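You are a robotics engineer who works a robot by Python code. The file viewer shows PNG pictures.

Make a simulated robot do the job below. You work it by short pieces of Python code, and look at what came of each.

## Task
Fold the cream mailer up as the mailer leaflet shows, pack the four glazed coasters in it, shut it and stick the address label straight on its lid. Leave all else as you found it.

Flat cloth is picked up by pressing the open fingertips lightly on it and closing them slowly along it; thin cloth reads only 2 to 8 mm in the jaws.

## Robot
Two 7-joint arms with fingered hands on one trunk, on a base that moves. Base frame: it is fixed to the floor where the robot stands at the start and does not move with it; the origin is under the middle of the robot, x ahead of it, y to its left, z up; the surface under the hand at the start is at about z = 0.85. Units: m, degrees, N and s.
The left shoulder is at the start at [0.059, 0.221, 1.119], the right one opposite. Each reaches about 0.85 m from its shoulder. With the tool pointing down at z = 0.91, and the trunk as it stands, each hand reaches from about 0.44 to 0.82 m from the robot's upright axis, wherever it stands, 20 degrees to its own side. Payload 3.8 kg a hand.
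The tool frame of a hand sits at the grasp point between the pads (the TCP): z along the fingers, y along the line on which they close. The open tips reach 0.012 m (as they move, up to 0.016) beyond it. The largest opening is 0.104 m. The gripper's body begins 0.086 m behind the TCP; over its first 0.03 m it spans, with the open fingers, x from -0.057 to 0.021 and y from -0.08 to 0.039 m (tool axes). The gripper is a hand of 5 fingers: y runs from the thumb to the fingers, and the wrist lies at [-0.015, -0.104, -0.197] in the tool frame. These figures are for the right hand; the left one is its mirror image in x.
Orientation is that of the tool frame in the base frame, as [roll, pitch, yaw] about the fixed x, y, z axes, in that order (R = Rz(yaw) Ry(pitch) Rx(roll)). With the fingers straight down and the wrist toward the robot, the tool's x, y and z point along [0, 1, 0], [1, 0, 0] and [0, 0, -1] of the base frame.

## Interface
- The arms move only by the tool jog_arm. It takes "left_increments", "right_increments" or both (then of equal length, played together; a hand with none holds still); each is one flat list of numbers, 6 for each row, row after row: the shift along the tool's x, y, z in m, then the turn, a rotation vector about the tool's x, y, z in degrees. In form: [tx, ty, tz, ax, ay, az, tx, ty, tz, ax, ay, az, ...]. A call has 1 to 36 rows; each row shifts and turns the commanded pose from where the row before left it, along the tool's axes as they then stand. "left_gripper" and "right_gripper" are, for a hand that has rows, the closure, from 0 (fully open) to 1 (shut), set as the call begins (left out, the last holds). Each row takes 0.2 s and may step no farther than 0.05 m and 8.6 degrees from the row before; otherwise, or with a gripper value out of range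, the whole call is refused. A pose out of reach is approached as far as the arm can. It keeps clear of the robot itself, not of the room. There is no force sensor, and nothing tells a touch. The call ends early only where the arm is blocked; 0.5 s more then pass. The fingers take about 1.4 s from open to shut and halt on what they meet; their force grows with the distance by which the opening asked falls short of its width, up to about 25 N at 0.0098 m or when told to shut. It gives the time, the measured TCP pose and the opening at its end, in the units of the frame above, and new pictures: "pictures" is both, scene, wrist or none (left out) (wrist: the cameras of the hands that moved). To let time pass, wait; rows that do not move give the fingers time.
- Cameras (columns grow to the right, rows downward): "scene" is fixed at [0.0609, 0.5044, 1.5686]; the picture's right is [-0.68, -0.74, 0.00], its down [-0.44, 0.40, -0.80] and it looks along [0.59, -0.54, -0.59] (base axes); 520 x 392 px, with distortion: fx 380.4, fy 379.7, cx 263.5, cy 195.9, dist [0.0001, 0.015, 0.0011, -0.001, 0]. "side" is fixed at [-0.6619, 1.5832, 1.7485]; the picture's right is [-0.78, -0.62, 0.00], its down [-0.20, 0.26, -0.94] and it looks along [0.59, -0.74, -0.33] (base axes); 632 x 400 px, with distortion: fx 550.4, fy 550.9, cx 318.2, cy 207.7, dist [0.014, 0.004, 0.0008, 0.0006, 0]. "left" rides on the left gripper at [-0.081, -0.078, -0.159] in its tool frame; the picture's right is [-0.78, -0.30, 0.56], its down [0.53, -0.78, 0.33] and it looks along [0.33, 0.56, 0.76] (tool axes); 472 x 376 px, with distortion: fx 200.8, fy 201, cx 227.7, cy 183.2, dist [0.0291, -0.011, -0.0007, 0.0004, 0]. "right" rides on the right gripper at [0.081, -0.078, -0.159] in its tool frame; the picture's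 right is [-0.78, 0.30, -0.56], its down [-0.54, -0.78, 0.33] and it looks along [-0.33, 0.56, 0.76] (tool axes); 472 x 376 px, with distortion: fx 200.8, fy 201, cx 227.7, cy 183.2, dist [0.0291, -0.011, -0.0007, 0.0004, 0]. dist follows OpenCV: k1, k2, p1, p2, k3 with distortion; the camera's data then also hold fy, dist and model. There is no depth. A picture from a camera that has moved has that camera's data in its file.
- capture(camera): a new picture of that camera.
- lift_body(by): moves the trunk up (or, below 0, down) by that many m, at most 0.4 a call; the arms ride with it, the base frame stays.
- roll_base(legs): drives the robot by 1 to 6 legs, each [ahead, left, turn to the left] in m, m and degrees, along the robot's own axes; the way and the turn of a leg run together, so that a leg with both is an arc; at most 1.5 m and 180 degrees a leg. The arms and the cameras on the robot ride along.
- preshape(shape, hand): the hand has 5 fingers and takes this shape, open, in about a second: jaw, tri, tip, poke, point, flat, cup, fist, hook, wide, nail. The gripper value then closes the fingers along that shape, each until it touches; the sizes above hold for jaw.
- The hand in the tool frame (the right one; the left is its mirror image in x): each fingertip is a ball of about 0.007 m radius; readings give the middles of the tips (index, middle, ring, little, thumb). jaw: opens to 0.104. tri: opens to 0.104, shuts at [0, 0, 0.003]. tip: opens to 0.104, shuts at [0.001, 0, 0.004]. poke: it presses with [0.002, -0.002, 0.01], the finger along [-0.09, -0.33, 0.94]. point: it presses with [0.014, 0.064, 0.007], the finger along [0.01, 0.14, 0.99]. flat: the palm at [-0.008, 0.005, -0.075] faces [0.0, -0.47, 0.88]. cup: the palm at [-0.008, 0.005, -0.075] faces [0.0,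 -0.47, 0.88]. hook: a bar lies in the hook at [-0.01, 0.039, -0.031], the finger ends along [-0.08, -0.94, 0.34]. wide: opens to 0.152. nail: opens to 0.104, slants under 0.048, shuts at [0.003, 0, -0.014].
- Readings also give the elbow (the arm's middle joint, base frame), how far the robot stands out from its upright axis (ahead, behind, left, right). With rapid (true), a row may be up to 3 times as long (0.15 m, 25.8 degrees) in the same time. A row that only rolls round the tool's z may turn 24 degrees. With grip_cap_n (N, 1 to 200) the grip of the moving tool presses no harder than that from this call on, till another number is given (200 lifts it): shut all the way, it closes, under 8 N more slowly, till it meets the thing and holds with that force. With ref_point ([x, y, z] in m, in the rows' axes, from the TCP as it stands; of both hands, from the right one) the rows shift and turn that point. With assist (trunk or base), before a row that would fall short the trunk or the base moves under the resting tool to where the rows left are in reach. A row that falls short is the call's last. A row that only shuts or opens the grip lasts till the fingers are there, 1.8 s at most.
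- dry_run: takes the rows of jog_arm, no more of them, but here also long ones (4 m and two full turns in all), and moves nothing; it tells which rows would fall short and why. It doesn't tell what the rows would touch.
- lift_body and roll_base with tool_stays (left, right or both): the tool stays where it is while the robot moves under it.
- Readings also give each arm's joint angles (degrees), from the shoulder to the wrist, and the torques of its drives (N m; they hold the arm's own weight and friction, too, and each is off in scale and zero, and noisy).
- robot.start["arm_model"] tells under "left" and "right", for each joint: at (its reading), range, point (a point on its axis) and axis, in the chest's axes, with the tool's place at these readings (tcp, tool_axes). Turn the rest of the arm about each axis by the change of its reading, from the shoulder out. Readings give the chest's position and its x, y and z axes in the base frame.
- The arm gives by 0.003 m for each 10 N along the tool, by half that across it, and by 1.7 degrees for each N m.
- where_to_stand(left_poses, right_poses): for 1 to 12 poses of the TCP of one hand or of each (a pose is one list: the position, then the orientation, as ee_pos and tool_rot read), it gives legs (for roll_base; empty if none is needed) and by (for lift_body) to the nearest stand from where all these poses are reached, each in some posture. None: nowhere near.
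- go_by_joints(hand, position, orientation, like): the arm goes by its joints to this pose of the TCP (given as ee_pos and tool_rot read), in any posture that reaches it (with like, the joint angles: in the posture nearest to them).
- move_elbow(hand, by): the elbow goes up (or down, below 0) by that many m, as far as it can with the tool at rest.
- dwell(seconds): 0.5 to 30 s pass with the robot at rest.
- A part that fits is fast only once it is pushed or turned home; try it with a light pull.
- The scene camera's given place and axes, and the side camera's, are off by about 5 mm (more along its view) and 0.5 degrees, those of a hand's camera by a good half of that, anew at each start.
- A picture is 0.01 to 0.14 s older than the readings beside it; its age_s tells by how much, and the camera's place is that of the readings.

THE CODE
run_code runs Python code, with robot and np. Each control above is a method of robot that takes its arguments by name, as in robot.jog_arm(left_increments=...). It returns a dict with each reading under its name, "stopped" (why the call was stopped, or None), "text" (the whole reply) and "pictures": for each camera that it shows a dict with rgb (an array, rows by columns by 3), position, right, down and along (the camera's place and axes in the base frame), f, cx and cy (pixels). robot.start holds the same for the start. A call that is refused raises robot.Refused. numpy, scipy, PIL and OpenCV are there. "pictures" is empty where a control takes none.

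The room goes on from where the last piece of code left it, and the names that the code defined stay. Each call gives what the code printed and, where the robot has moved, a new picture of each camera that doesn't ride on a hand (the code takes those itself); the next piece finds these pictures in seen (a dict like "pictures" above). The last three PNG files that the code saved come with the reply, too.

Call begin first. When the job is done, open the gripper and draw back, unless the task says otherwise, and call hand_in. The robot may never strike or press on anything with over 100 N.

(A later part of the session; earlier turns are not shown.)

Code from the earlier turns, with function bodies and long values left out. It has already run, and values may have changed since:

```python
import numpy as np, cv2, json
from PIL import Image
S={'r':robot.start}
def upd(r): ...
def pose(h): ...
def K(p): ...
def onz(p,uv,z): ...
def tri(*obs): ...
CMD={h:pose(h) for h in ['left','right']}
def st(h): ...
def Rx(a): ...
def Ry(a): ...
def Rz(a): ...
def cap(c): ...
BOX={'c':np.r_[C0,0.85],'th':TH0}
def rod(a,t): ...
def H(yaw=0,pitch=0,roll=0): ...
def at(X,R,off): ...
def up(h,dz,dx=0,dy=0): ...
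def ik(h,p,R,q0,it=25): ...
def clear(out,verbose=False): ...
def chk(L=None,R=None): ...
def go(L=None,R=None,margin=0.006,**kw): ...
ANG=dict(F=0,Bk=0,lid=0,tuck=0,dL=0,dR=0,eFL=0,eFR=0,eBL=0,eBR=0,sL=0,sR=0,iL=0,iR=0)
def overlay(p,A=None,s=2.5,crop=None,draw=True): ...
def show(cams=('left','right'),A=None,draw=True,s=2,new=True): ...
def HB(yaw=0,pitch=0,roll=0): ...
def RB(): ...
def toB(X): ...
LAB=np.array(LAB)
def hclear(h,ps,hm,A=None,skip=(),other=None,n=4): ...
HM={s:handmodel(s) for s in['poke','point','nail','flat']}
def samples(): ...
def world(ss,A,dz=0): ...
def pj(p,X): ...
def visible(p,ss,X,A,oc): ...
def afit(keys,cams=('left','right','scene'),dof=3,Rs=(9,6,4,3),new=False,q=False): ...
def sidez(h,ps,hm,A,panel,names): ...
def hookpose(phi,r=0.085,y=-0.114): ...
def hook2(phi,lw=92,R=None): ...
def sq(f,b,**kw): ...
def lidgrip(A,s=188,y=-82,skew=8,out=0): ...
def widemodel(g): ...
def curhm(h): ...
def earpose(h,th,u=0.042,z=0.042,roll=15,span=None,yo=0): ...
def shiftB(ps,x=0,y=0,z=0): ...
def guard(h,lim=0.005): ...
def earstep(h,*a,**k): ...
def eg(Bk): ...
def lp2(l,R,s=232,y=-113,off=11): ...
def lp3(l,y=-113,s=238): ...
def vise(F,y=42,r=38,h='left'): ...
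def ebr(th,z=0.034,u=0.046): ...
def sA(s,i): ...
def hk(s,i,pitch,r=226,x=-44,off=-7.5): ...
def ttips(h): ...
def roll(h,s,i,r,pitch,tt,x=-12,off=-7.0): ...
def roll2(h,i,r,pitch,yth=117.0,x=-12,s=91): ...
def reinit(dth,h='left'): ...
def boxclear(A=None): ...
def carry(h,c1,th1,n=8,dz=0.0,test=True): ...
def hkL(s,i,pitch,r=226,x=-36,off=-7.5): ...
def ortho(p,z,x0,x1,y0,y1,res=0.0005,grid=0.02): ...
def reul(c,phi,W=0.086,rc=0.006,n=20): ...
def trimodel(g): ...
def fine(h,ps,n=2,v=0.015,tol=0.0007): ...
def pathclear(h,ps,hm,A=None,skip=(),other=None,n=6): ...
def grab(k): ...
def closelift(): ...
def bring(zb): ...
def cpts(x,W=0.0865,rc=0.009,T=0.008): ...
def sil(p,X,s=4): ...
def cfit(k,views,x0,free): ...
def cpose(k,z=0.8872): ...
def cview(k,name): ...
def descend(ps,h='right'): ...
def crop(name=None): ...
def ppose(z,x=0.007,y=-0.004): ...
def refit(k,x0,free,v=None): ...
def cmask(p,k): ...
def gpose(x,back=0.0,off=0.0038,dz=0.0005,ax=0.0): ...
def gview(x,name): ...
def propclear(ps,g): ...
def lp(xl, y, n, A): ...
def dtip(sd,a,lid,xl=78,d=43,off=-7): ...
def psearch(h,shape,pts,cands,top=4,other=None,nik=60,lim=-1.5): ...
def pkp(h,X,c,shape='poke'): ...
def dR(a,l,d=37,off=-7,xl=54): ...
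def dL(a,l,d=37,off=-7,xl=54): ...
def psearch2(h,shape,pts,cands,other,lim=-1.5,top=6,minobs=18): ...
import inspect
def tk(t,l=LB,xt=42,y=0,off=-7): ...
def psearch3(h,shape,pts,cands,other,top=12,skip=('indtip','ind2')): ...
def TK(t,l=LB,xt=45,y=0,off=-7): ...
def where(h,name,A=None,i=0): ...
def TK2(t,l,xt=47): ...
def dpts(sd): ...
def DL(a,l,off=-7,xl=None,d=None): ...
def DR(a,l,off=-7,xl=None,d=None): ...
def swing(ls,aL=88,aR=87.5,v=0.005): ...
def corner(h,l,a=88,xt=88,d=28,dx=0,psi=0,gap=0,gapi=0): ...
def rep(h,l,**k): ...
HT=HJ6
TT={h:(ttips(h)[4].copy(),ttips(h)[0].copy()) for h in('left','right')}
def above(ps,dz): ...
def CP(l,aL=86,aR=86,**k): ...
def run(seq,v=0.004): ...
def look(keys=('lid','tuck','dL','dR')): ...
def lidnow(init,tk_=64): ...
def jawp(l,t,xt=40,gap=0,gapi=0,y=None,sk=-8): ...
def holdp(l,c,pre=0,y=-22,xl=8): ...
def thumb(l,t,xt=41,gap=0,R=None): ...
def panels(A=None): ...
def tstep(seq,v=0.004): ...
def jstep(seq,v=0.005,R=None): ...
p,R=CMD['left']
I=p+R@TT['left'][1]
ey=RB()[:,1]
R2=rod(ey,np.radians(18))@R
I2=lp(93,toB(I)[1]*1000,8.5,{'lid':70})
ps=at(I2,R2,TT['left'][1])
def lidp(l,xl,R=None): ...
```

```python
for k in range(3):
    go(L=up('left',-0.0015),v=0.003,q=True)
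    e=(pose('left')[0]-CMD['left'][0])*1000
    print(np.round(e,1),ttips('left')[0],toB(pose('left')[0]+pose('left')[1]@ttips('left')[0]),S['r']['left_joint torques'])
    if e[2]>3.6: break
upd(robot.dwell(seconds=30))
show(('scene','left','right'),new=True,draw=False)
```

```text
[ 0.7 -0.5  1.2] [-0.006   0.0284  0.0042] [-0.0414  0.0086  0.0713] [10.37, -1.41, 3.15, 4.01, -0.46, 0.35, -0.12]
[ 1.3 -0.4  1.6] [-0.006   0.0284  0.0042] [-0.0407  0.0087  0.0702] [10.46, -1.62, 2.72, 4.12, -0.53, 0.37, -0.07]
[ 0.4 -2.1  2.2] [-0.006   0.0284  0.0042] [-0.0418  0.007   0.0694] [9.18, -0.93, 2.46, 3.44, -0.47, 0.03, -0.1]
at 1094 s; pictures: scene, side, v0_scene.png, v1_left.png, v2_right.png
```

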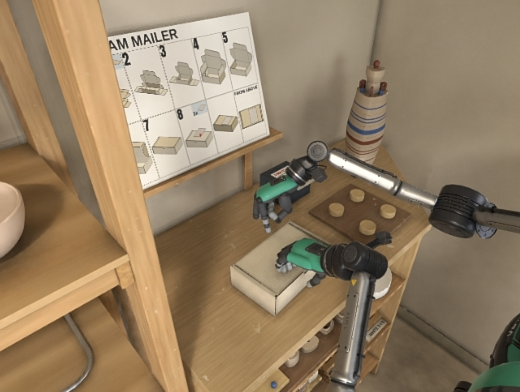

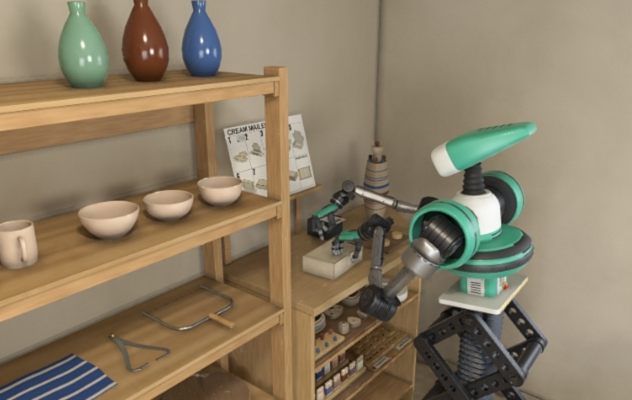

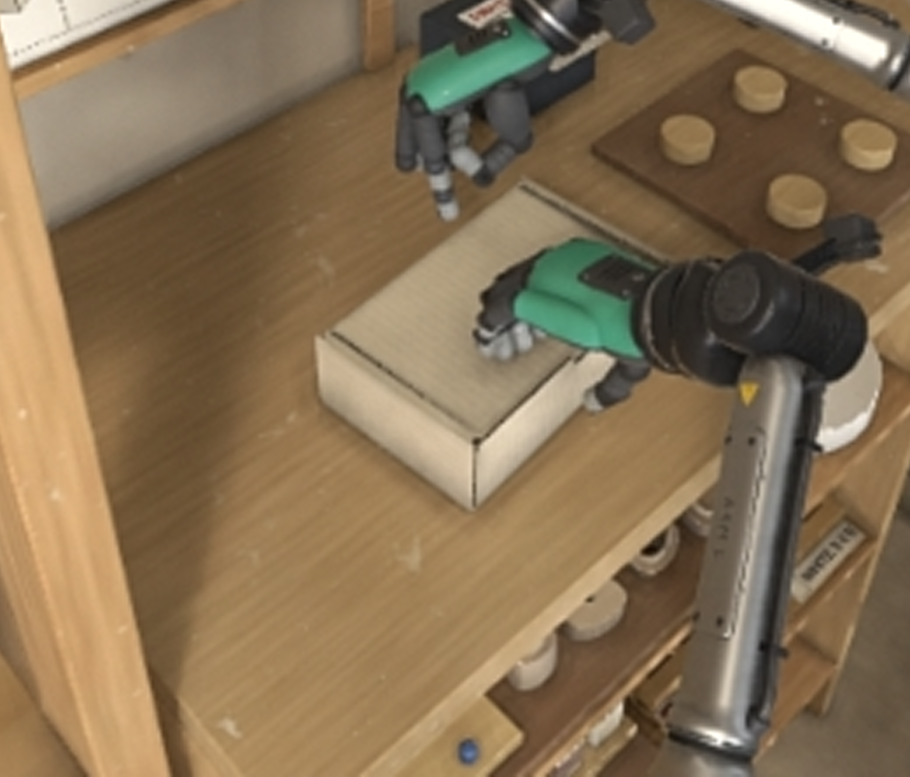

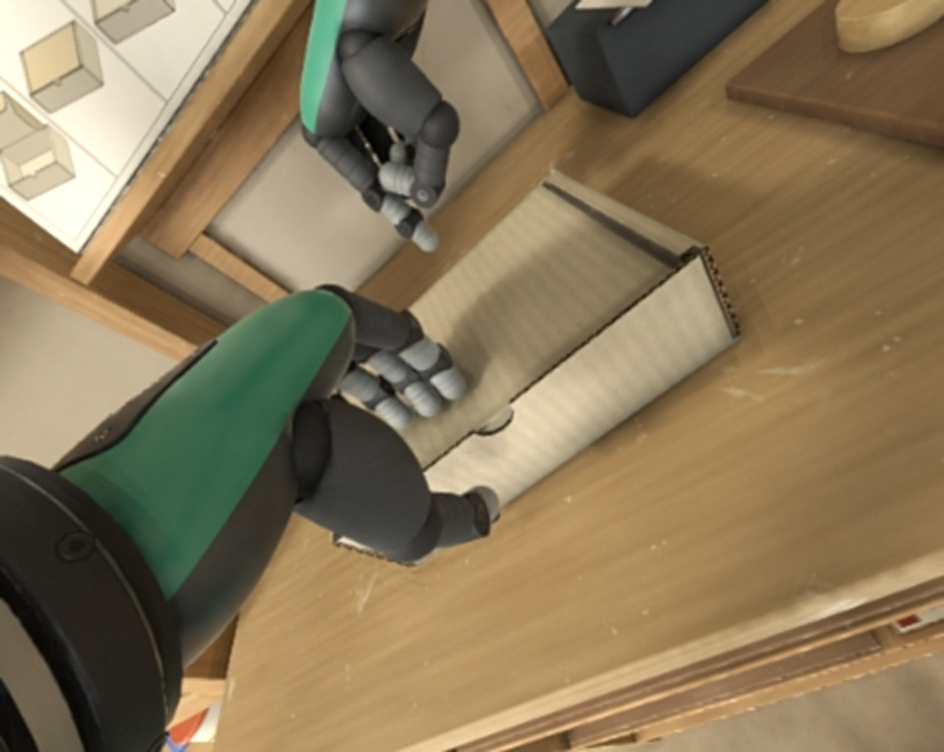

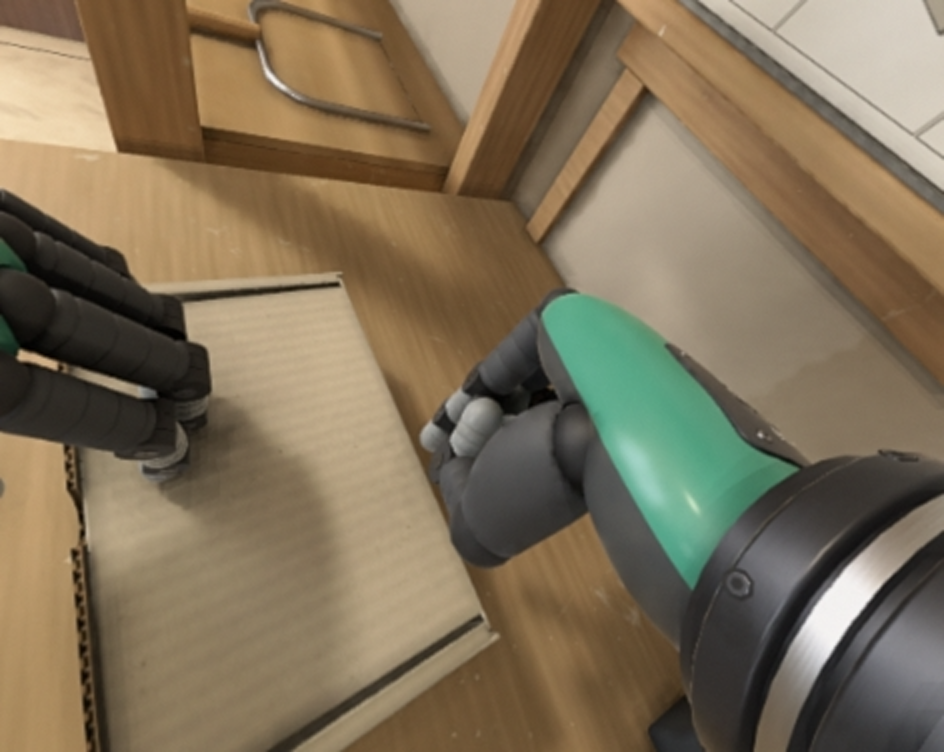

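```python
ANG.update(lid=91,tuck=90,dL=87,dR=87,Bk=89,dl=3)
pr=[(np.array([0.575,-0.05,1.0]),HB(45,10,12)),(np.array([0.59,-0.20,1.0]),H(15,25,0)),(np.array([0.60,-0.29,0.985]),H(0,35,0))]
print(pathclear('right',pr,HM['poke'],other=('left',CMD['left'],HT)))
w=chk(None,pr);print(sorted((v,k) for k,v in w.items())[:4])
go(R=pr,v=0.025)
pA=cap('right');Image.fromarray(overlay(pA,None,2,None,False)).save('a0.png')
print(LAB)
```

```text
[(27.1, 'lid', 'indtip'), (28.5, 'Bk', 'indtip'), (55.0, 'ledge', 'lit0'), (60.4, 'disp', 'indtip')]
{} {'right': array([ 30.,  45., -14., 101.,  20., -44.,  30.])}
[((0.058, 3, 'palm'), 'right ledge'), ((0.077, 16, 'palm'), 'right vase'), ((0.081, 3, 'palm'), 'right leaflet'), ((0.119, 0, 'cam-elbow'), 'arms')]
right p [ 0.6001 -0.2871  0.9852] err mm [0.1 2.9 0.2] rot err [0.  0.  0.1] w 0.0 q [29.9, 44.8, -14.4, 101.6, 20.3, -44.0, 29.9] elb [0.1001, -0.3988, 0.9916]
[[ 0.761  -0.1889  0.9241]
 [ 0.7567 -0.2633  0.9291]
 [ 0.6478 -0.2652  0.9241]
 [ 0.6495 -0.1893  0.9218]]
at 1098 s; pictures: scene, side, a0.png
```

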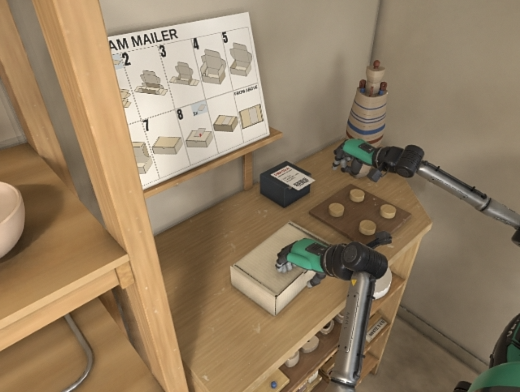

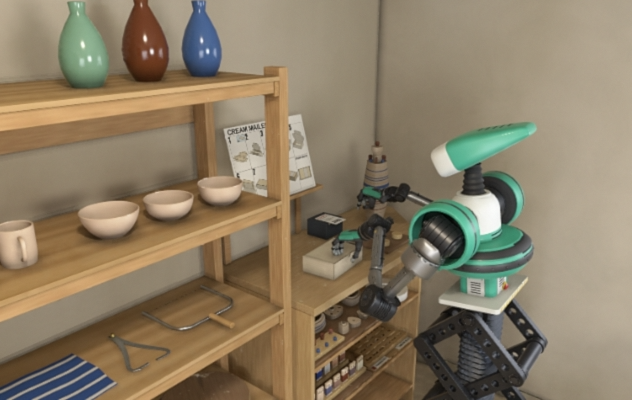

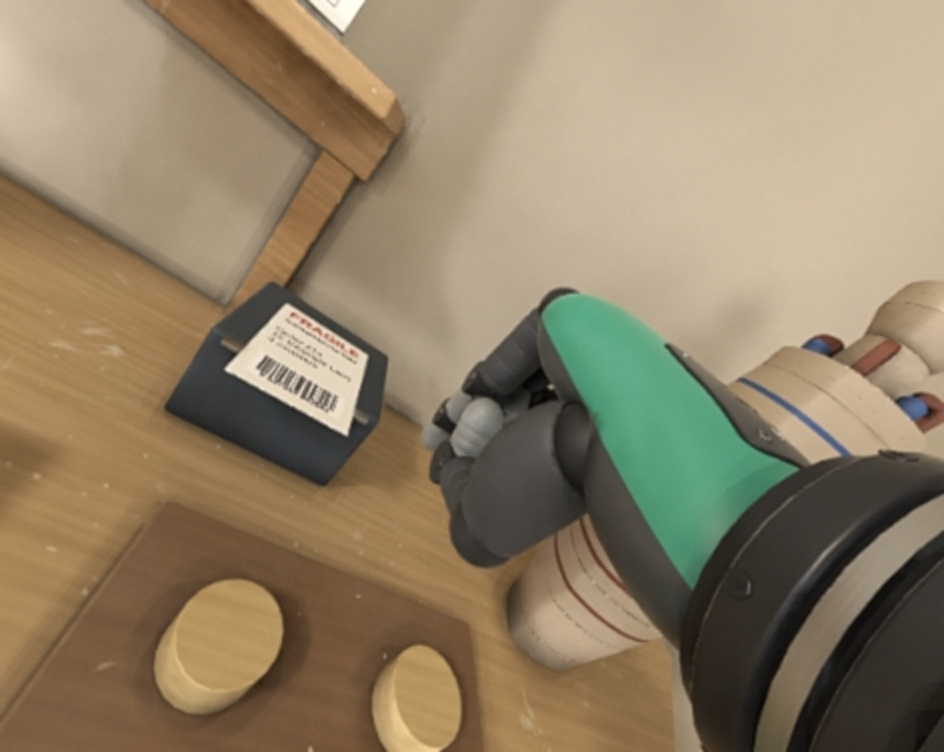

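```python
p2=(np.array([0.615,-0.255,0.975]),H(-10,58,0))
print(pathclear('right',[p2],HM['poke'],other=('left',CMD['left'],HT)));w=chk(None,p2);print(sorted((v,k) for k,v in w.items())[:4])
go(R=p2,v=0.025);pB=cap('right')
p3=(np.array([0.66,-0.255,1.0]),H(10,15,0))
print(pathclear('right',[p3],HM['poke'],other=('left',CMD['left'],HT)));w=chk(None,p3);print(sorted((v,k) for k,v in w.items())[:4]);print(ik('right',*p3,S['r']['right_joint angles'],60))
def zoomlab(p,s=6,m=28):
    uv=pj(p,LAB);x0,y0=np.maximum(uv.min(0)-m,0).astype(int);x1,y1=(uv.max(0)+m).astype(int)
    im=cv2.resize(p['rgb'][y0:y1,x0:x1],None,fx=s,fy=s,interpolation=cv2.INTER_CUBIC).copy()
    for u in uv: cv2.circle(im,(int((u[0]-x0+.5)*s),int((u[1]-y0+.5)*s)),4,(255,0,0),1)
    print('origin',x0,y0);return im
Image.fromarray(zoomlab(pA)).save('a0.png');Image.fromarray(zoomlab(pB)).save('a1.png')
```

```text
[(44.7, 'disp', 'indtip'), (58.2, 'coasters', 'flange')]
{} {'right': array([ 19.,  14.,  -3.,  99., -36., -23.,  47.])}
[((0.04, 4, 'wrist'), 'right coasters'), ((0.083, 4, 'wrist'), 'right table'), ((0.086, 0, 'palm'), 'right vase'), ((0.115, 4, 'palm'), 'right disp')]
right p [ 0.6154 -0.253   0.9768] err mm [0.4 2.  1.8] rot err [-0.3  0.1 -0.1] w 0.0 q [19.6, 14.4, -4.2, 98.8, -36.1, -24.0, 47.6] elb [0.0807, -0.2707, 0.9026]
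[(44.8, 'disp', 'indtip'), (70.9, 'coasters', 'th1'), (74.7, 'ledge', 'ind0')]
{} {'right': array([ 63.,  36., -31.,  71.,  46., -60.,   5.])}
[((0.064, 0, 'wrist'), 'right coasters'), ((0.079, 7, 'palm'), 'right ledge'), ((0.088, 7, 'wrist'), 'right vase'), ((0.103, 0, 'fore'), 'right table')]
(array([ 62.8415,  36.5884, -31.458 ,  71.4708,  45.706 , -59.8456,   5.5026]), np.float64(0.0001605882964976623))
origin 83 124
origin 91 162
at 1100 s; pictures: scene, side, a0.png, a1.png
```

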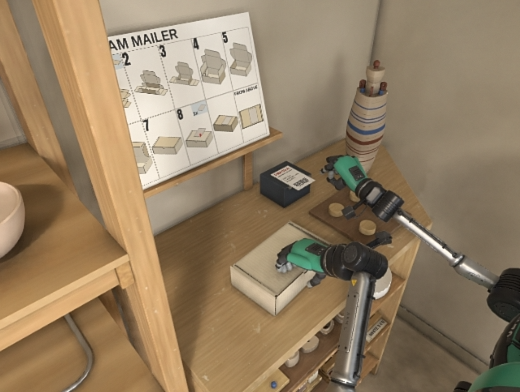

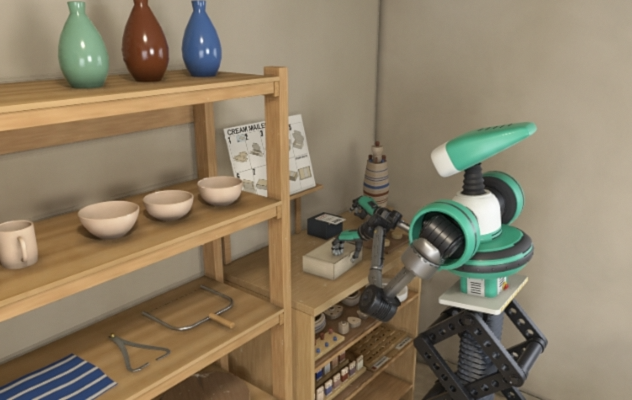

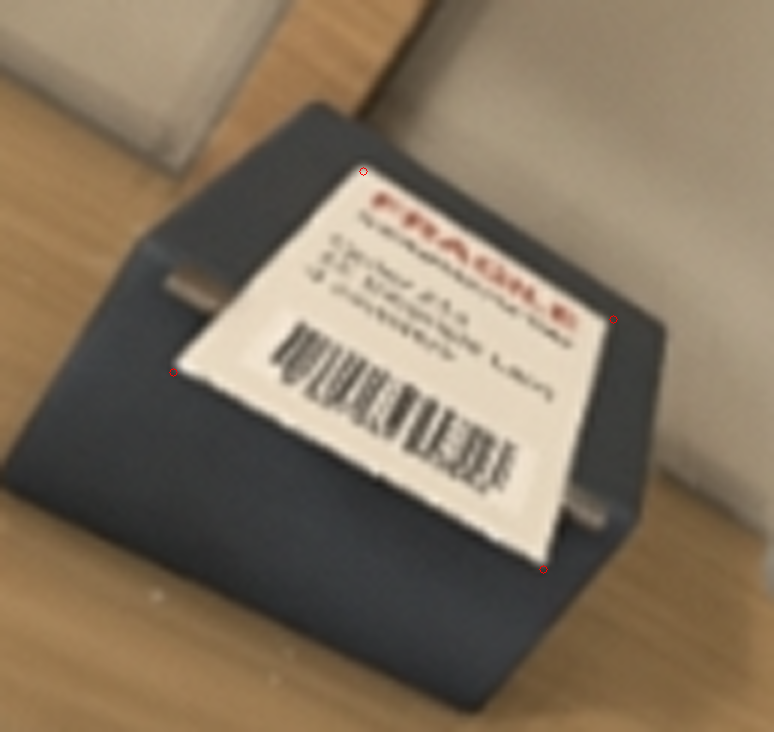

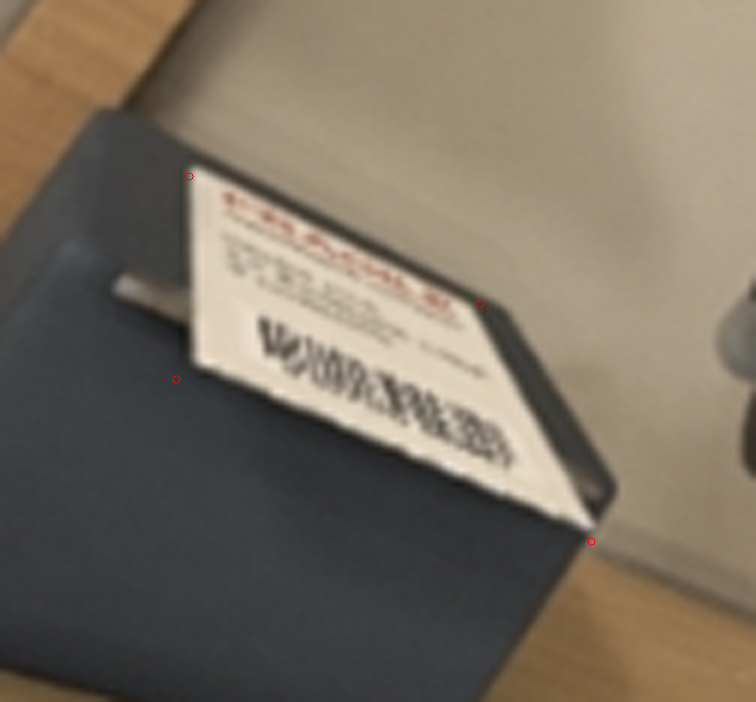

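```python
go(R=p3,v=0.025);pC=cap('right');pS=cap('scene')
from scipy.ndimage import map_coordinates
from scipy.optimize import least_squares
def edgepts(p,Q,rng=3.0,n=14,t0=.08,t1=.92,thr=0.25,ch=None):
    im=cv2.GaussianBlur(p['rgb'].astype('f4'),(0,0),.6);im=im.mean(2) if ch is None else im@np.array(ch,'f4');out=[]
    cen=pj(p,Q.mean(0)[None])[0]
    for k in range(4):
        a,b=Q[k],Q[(k+1)%4];ts=np.linspace(t0,t1,n);X=a+ts[:,None]*(b-a);uv=pj(p,X);tn=pj(p,X+(b-a)*.01)-uv;tn/=np.linalg.norm(tn,axis=1)[:,None]
        nn=np.c_[-tn[:,1],tn[:,0]];nn*=np.sign(((uv-cen)*nn).sum(1))[:,None]
        s=np.arange(-rng-1,rng+1.01,.125);g=uv[:,None]+nn[:,None]*s[None,:,None]
        pr_=sum(map_coordinates(im,[g[...,1]+d*tn[:,1:2],g[...,0]+d*tn[:,0:1]],order=3,mode='nearest') for d in(-1,0,1))/3
        gr=pr_[:,:-8]-pr_[:,8:];j=gr.argmax(1);ss=s[4:-4]
        for i in range(n):
            if 0<j[i]<len(ss)-1 and gr[i,j[i]]>thr*20: out.append((k,ts[i],uv[i]+nn[i]*ss[j[i]],nn[i]))
    return out
def labQ(x):
    R=Rz(x[3])@Ry(x[4])@Rx(x[5]);L,W=x[6]/2000,x[7]/2000
    return x[:3]/1000+np.array([[L,W,0],[L,-W,0],[-L,-W,0],[-L,W,0]])@R.T
def labfit(ps,x0,free,rngs=(4,2.5,2),**k):
    x=np.array(x0,float)
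    for rg in rngs:
        Q=labQ(x);E=[(p,edgepts(p,Q,rg,**k)) for p in ps]
        def f(y):
            z=x.copy();z[free]=y;Q=labQ(z);r=[]
            for p,e in E:
                if not e: continue
                X=np.array([Q[k_]+t*(Q[(k_+1)%4]-Q[k_]) for k_,t,_,_ in e]);r.append(((pj(p,X)-np.array([a[2] for a in e]))*np.array([a[3] for a in e])).sum(1))
            return np.concatenate(r+[(y-np.array(x0,float)[free])*.02])
        so=least_squares(f,x[free],loss='cauchy',f_scale=.5);x[free]=so.x
    print(np.round(x,1),'med',np.round(np.median(abs(f(so.x))),2),[len(e) for p,e in E]);return x
x0=[704,-227,925,0,0,0,110,75]
xl=labfit([pA,pB,pC],x0,list(range(8)))
xl2=labfit([pA,pB,pC,pS],x0,list(range(8)))
for p in(pA,pB,pC): labfit([p],xl,[0,1,2,3])
LAB=labQ(xl)
Image.fromarray(zoomlab(pC,5)).save('a0.png');Image.fromarray(zoomlab(pB)).save('a1.png');Image.fromarray(zoomlab(pS,10,22)).save('a2.png')
```

```text
right p [ 0.6607 -0.2525  0.9996] err mm [ 0.7  2.5 -0.4] rot err [ 0.1  0.2 -0.2] w 0.0 q [62.1, 34.8, -28.6, 71.4, 43.6, -61.4, 4.6] elb [0.2089, -0.347, 1.0557]
[ 704.1 -225.9  926.3    0.8   -0.5    0.3  112.8   75.3] med 0.22 [56, 56, 56]
[ 704.  -225.8  926.3    0.8   -0.5    0.1  113.1   75.3] med 0.25 [56, 56, 56, 56]
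[ 703.3 -226.   926.     0.7   -0.5    0.3  112.8   75.3] med 0.12 [56]
[ 702.5 -225.8  926.9    1.1   -0.5    0.3  112.8   75.3] med 0.1 [56]
[ 703.8 -225.1  927.1    0.5   -0.5    0.3  112.8   75.3] med 0.12 [56]
origin 101 136
origin 94 160
origin 248 142
at 1102 s; pictures: scene, side, a0.png, a1.png, a2.png
```

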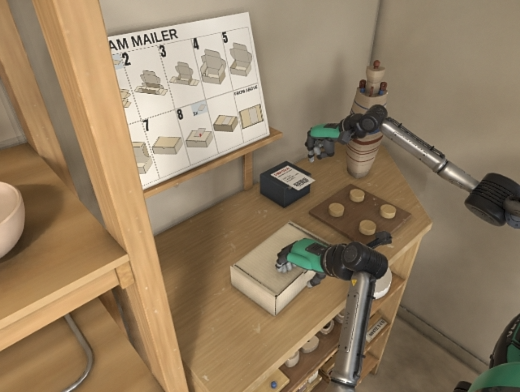

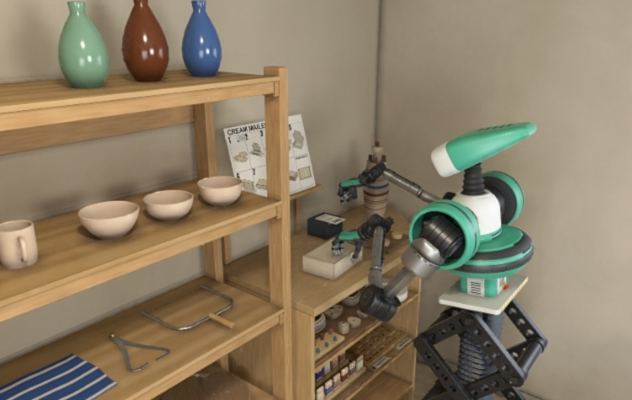

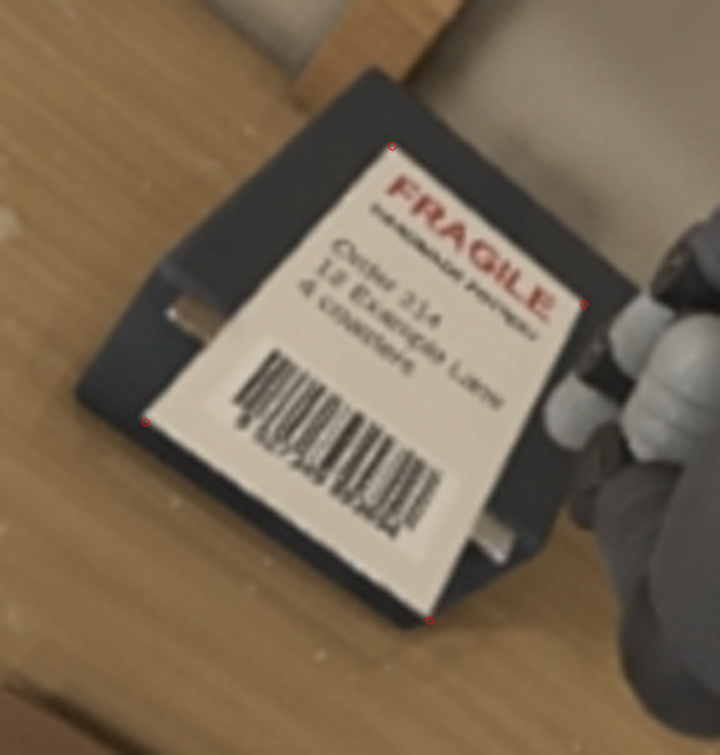

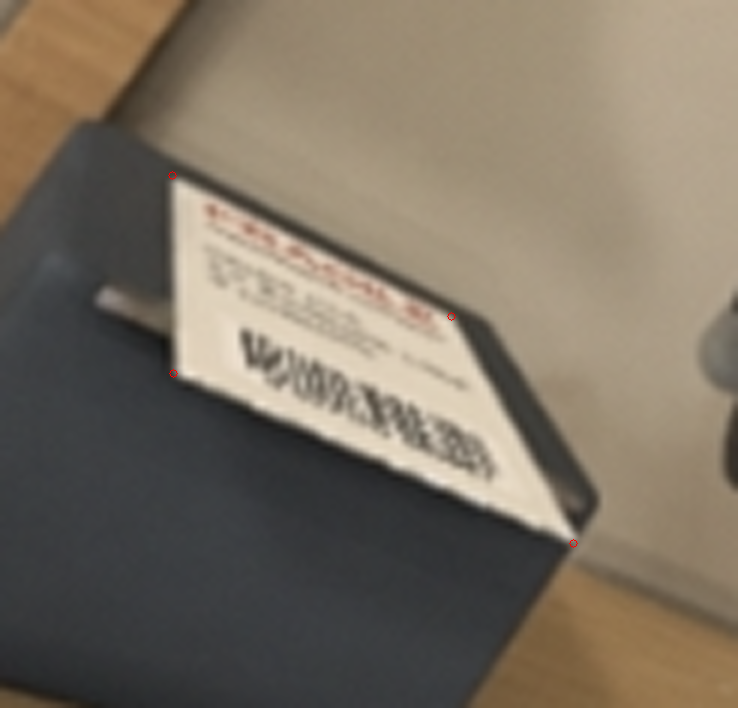

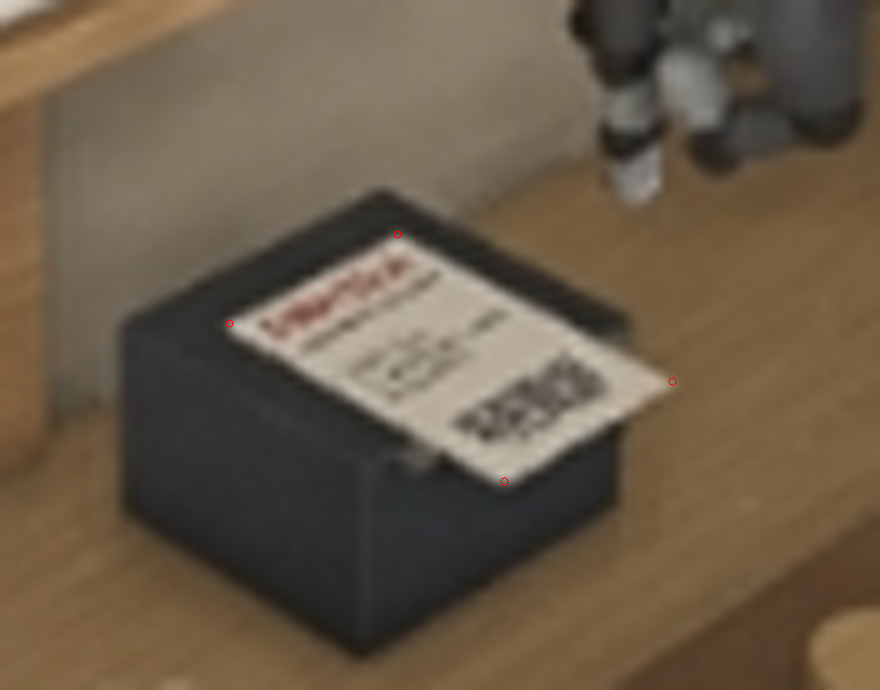

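```python
go(R=(np.array([0.58,-0.20,1.02]),H(20,25,0)),v=0.025,q=True)
upd(robot.dwell(seconds=30))
s0=cap('scene')['rgb'].copy()
go(L=up('left',0.012),v=0.003,q=True)
go(L=(CMD['left'][0]+np.array([0.0,0.02,0.05]),CMD['left'][1]),v=0.015,q=True)
go(L=(np.array([0.47,0.13,1.0]),HB(-25,42,0)),v=0.02)
upd(robot.dwell(seconds=5))
show(('scene','left','right'),new=True,draw=False)
```

```text
left p [0.4707 0.13   0.9993] err mm [ 0.7  0.  -0.7] rot err [ 0.1  0.1 -0.1] w 0.0436 q [23.5, 40.9, -28.6, 127.8, 9.4, -43.8, 36.4] elb [0.0501, 0.4229, 0.9611]
at 1142 s; pictures: scene, side, v0_scene.png, v1_left.png, v2_right.png
```

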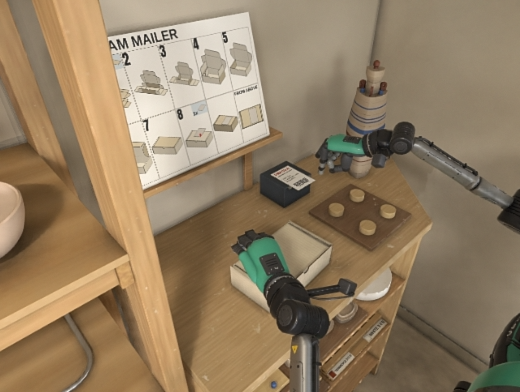

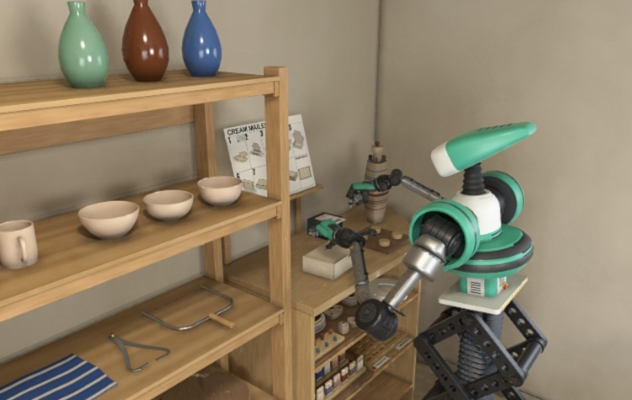

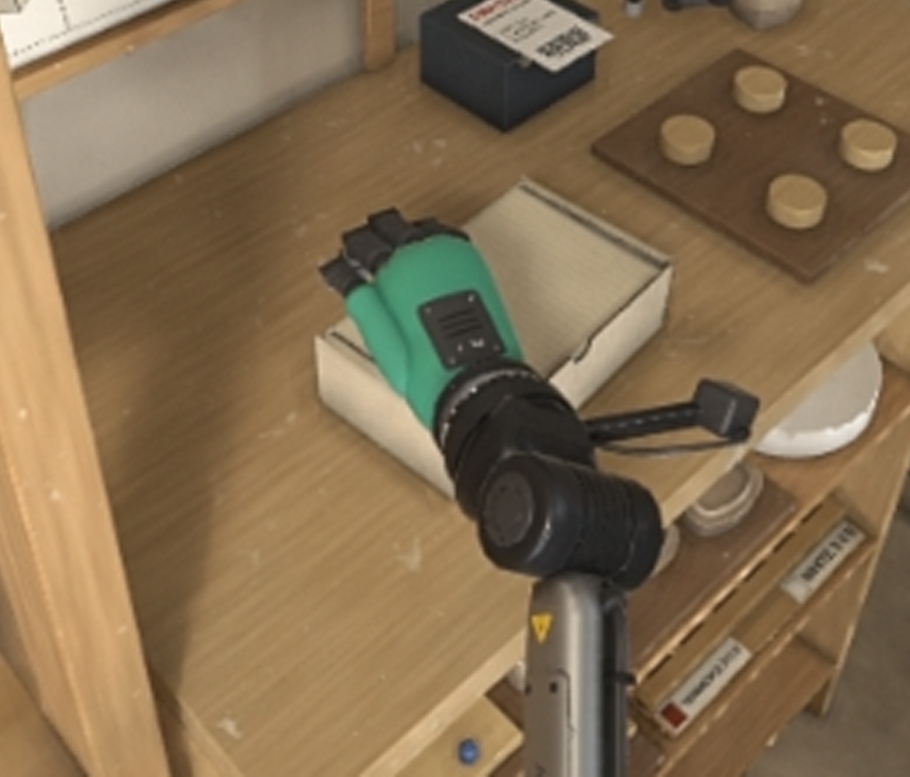

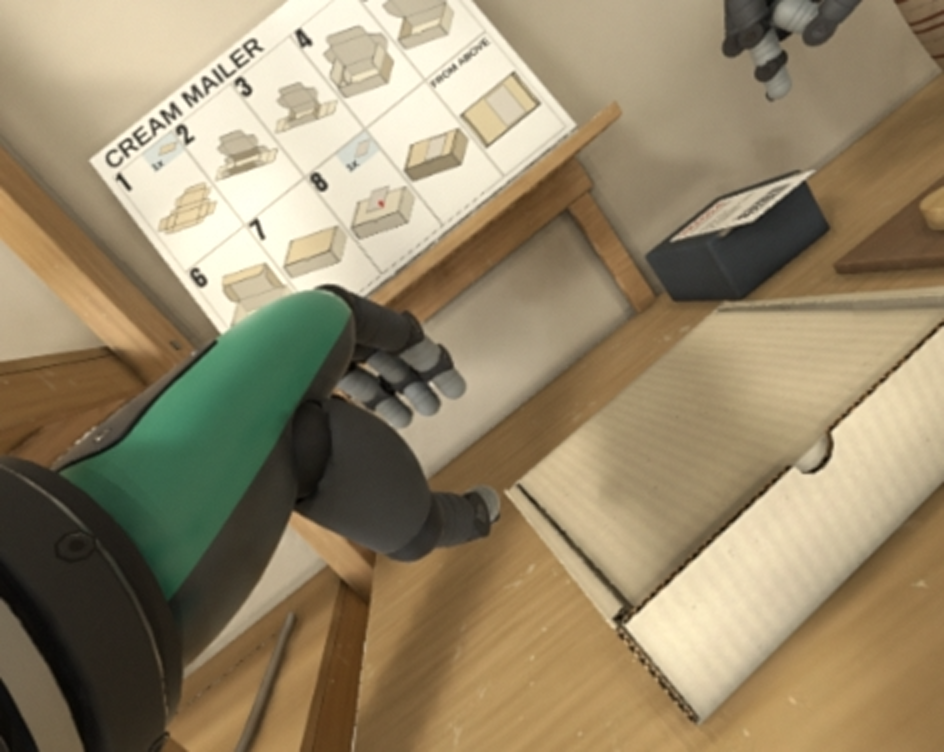

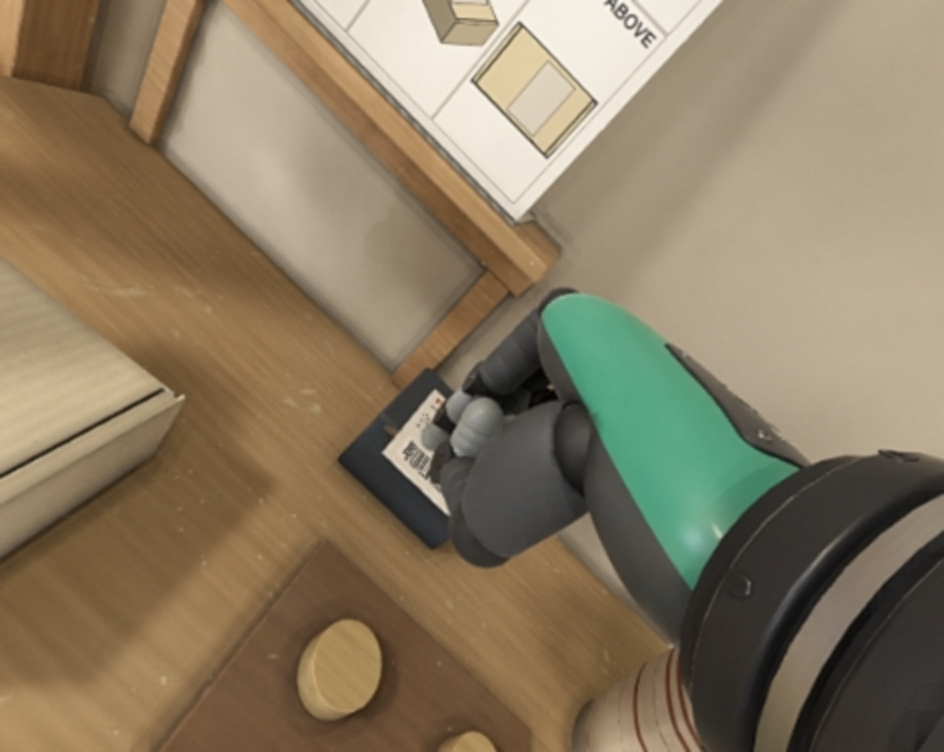

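```python
pv=(np.array([0.615,-0.165,1.17]),H(5,55,0))
print(pathclear('right',[pv],HM['poke']));w=chk(None,pv);print(sorted((v,k) for k,v in w.items())[:3])
go(R=pv,v=0.03)
pF=cap('right');Image.fromarray(overlay(pF,None,2.5,None,False)).save('a0.png')
```

```text
[(82.7, 'ledge', 'indtip'), (91.8, 'leaflet', 'indtip'), (119.3, 'disp', 'indtip')]
{} {'right': array([ 46.,  31., -19., 108.,   6., -48.,  32.])}
[((0.119, 0, 'palm'), 'right ledge'), ((0.138, 7, 'palm'), 'right leaflet'), ((0.153, 7, 'elbow'), 'right table')]
right p [ 0.6167 -0.1617  1.1705] err mm [1.7 3.3 0.5] rot err [-0.   0.4  0.2] w 0.0 q [47.0, 30.2, -19.4, 107.7, 6.1, -49.0, 31.4] elb [0.1759, -0.3356, 0.9977]
at 1144 s; pictures: scene, side, a0.png
```

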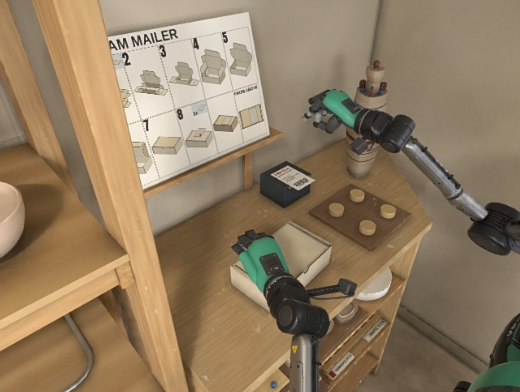

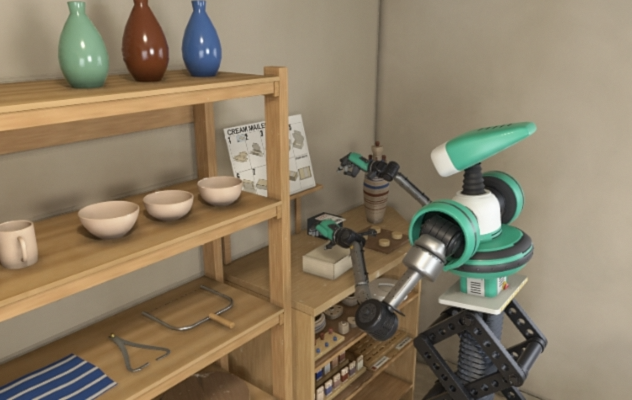

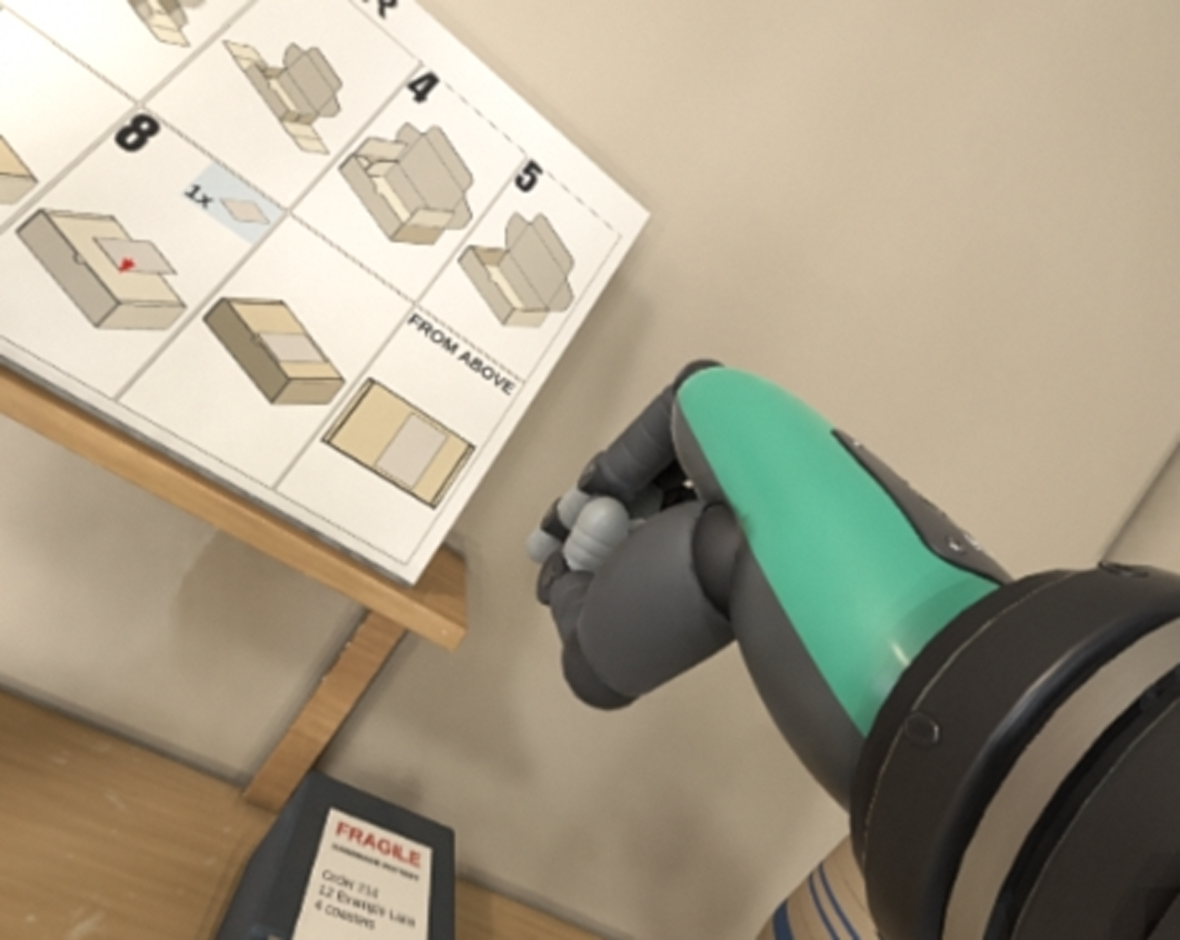

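```python
K=np.array([[200.8,0,227.7],[0,201,183.2],[0,0,1]]);Dd=np.array([0.0291,-0.011,-0.0007,0.0004,0])
und=cv2.undistort(cv2.resize(pF['rgb'],None,fx=4,fy=4,interpolation=cv2.INTER_CUBIC),np.array([[803.2,0,912.3],[0,804,734.3],[0,0,1]]),Dd)
src=(np.array([[371,378],[475,446],[435,507],[321,441]],'f4')+.5)/2.5-.5
src=cv2.undistortPoints(src[:,None],K,Dd,P=K)[:,0];src=(src+.5)*4-.5
dst=np.array([[100,100],[976,100],[976,640],[100,640]],'f4')
im=cv2.warpPerspective(und,cv2.getPerspectiveTransform(src.astype('f4'),dst),(1076,740),flags=cv2.INTER_CUBIC)
Image.fromarray(im).save('a0.png')
g=im.astype('f4')
row=g[250:500].mean(0);col=g[:,520:700].mean(1)
from scipy.signal import find_peaks
for nm,v in(('x',row),('y',col)):
    b=v.mean(1);pk_,_=find_peaks(-b,prominence=4);print(nm,pk_,np.round(b[pk_]))
    c=v[:,0]-v[:,2];d=np.abs(np.gradient(cv2.GaussianBlur(c[:,None],(0,0),3)[:,0]));pk_,_=find_peaks(d,prominence=.2);print(' colour edges',pk_)
```

```text
x [  41   93  131  454  764  935  973 1029] [190. 168. 104. 171. 174. 126. 167. 212.]
 colour edges [ 90 152 451 764 976]
y [108 146 638] [147. 173. 114.]
 colour edges [109 154 631]
at 1144 s; pictures: a0.png
```

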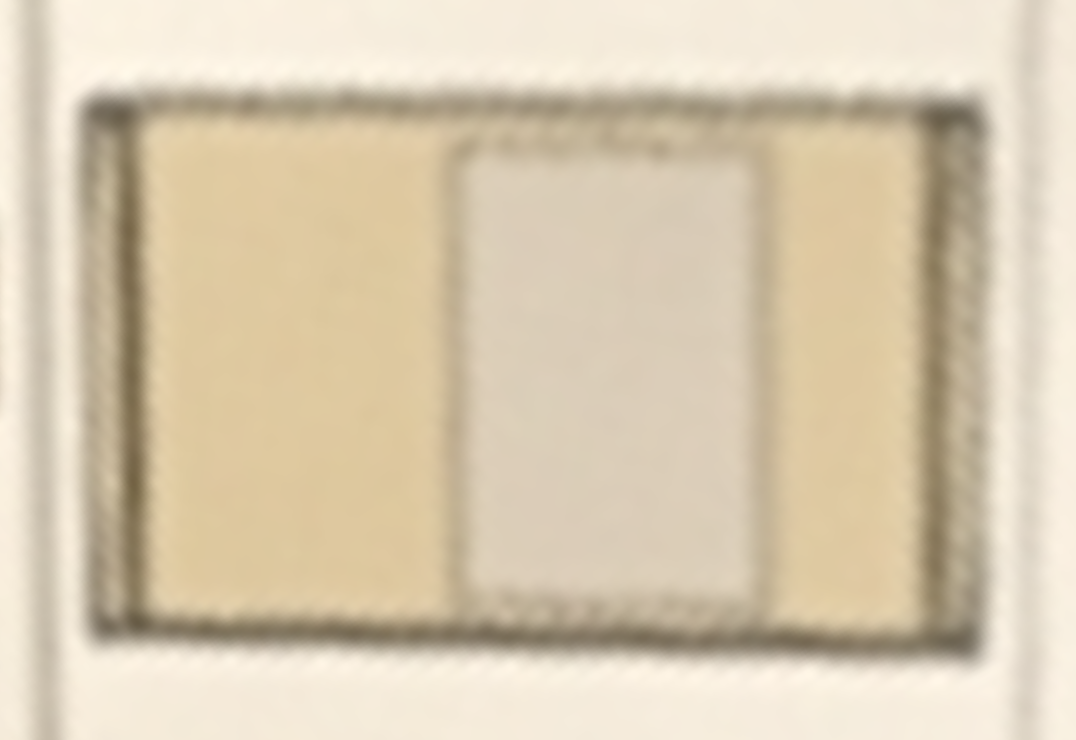

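```python
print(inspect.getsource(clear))
pS=cap('scene')
PR=np.array([onz(pS,np.array([140+u/3.5,170+v/3.5]),0.879) for u,v in((760,85),(687,134),(867,139),(797,196))]).reshape(4,3);print(PR)
print('bar',tri((pC,(101+170/5-.5,136+312/5-.5)),(pB,(94+97/6-.5,160+298/6-.5)),(pA,(83+167/6-.5,124+283/6-.5))))
print('disp top front left',tri((pC,(101+163/5-.5,136+268/5-.5)),(pA,(83+143/6-.5,124+243/6-.5)),(pS,(248+365/10-.5,142+455/10-.5))))
```

```text
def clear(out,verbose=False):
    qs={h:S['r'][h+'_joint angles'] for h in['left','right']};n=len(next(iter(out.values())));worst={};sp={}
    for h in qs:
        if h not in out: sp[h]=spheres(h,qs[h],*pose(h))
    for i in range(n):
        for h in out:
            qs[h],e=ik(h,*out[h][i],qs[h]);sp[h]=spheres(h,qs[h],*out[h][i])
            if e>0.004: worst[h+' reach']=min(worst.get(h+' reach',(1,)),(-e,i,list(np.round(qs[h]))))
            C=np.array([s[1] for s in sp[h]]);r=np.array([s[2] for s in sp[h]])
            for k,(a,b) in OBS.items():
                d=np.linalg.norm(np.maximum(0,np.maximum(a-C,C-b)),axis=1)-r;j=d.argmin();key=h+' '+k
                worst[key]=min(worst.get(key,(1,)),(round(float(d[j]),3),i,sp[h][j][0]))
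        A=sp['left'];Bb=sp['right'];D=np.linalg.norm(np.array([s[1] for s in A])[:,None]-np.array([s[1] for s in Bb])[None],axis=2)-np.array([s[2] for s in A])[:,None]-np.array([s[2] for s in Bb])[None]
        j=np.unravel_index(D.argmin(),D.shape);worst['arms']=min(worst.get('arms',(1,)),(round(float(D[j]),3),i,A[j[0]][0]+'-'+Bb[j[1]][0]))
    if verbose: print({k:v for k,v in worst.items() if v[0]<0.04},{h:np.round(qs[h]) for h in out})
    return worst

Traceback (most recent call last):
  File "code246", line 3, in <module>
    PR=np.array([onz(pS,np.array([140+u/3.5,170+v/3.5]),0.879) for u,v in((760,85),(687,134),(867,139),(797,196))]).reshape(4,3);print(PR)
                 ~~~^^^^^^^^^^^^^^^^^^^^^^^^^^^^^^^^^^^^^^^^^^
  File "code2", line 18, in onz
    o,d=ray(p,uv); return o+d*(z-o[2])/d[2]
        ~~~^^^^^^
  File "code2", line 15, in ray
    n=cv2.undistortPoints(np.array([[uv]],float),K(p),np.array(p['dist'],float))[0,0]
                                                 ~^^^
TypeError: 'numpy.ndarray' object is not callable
at 1144 s; pictures: none, as the robot has not moved
```

```python
def K(p): return np.array([[p['f'],0,p['cx']],[0,p.get('fy',p['f']),p['cy']],[0,0,1.]])
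print(pj(pC,LAB))
PR=np.array([onz(pS,np.array([140+u/3.5,170+v/3.5]),0.879) for u,v in((760,85),(687,134),(867,139),(797,196))]).reshape(4,3);print(PR)
print('bar',tri((pC,(101+170/5-.5,136+312/5-.5)),(pB,(94+97/6-.5,160+298/6-.5)),(pA,(83+167/6-.5,124+283/6-.5))))
print('disp top front left',tri((pC,(101+163/5-.5,136+268/5-.5)),(pA,(83+143/6-.5,124+243/6-.5)),(pS,(248+365/10-.5,142+455/10-.5))))
```

```text
[[178.9815 164.875 ]
 [217.3929 196.3242]
 [186.4322 259.5198]
 [129.5436 219.9643]]
[[ 0.5503 -0.3538  0.879 ]
 [ 0.5507 -0.2523  0.879 ]
 [ 0.4452 -0.3561  0.879 ]
 [ 0.4432 -0.2531  0.879 ]]
bar (array([ 0.6731, -0.1771,  0.9229]), [0.0009, 0.0007, 0.0007])
disp top front left (array([ 0.6822, -0.1686,  0.9239]), [0.0009, 0.002, 0.0027])
at 1144 s; pictures: none, as the robot has not moved
```

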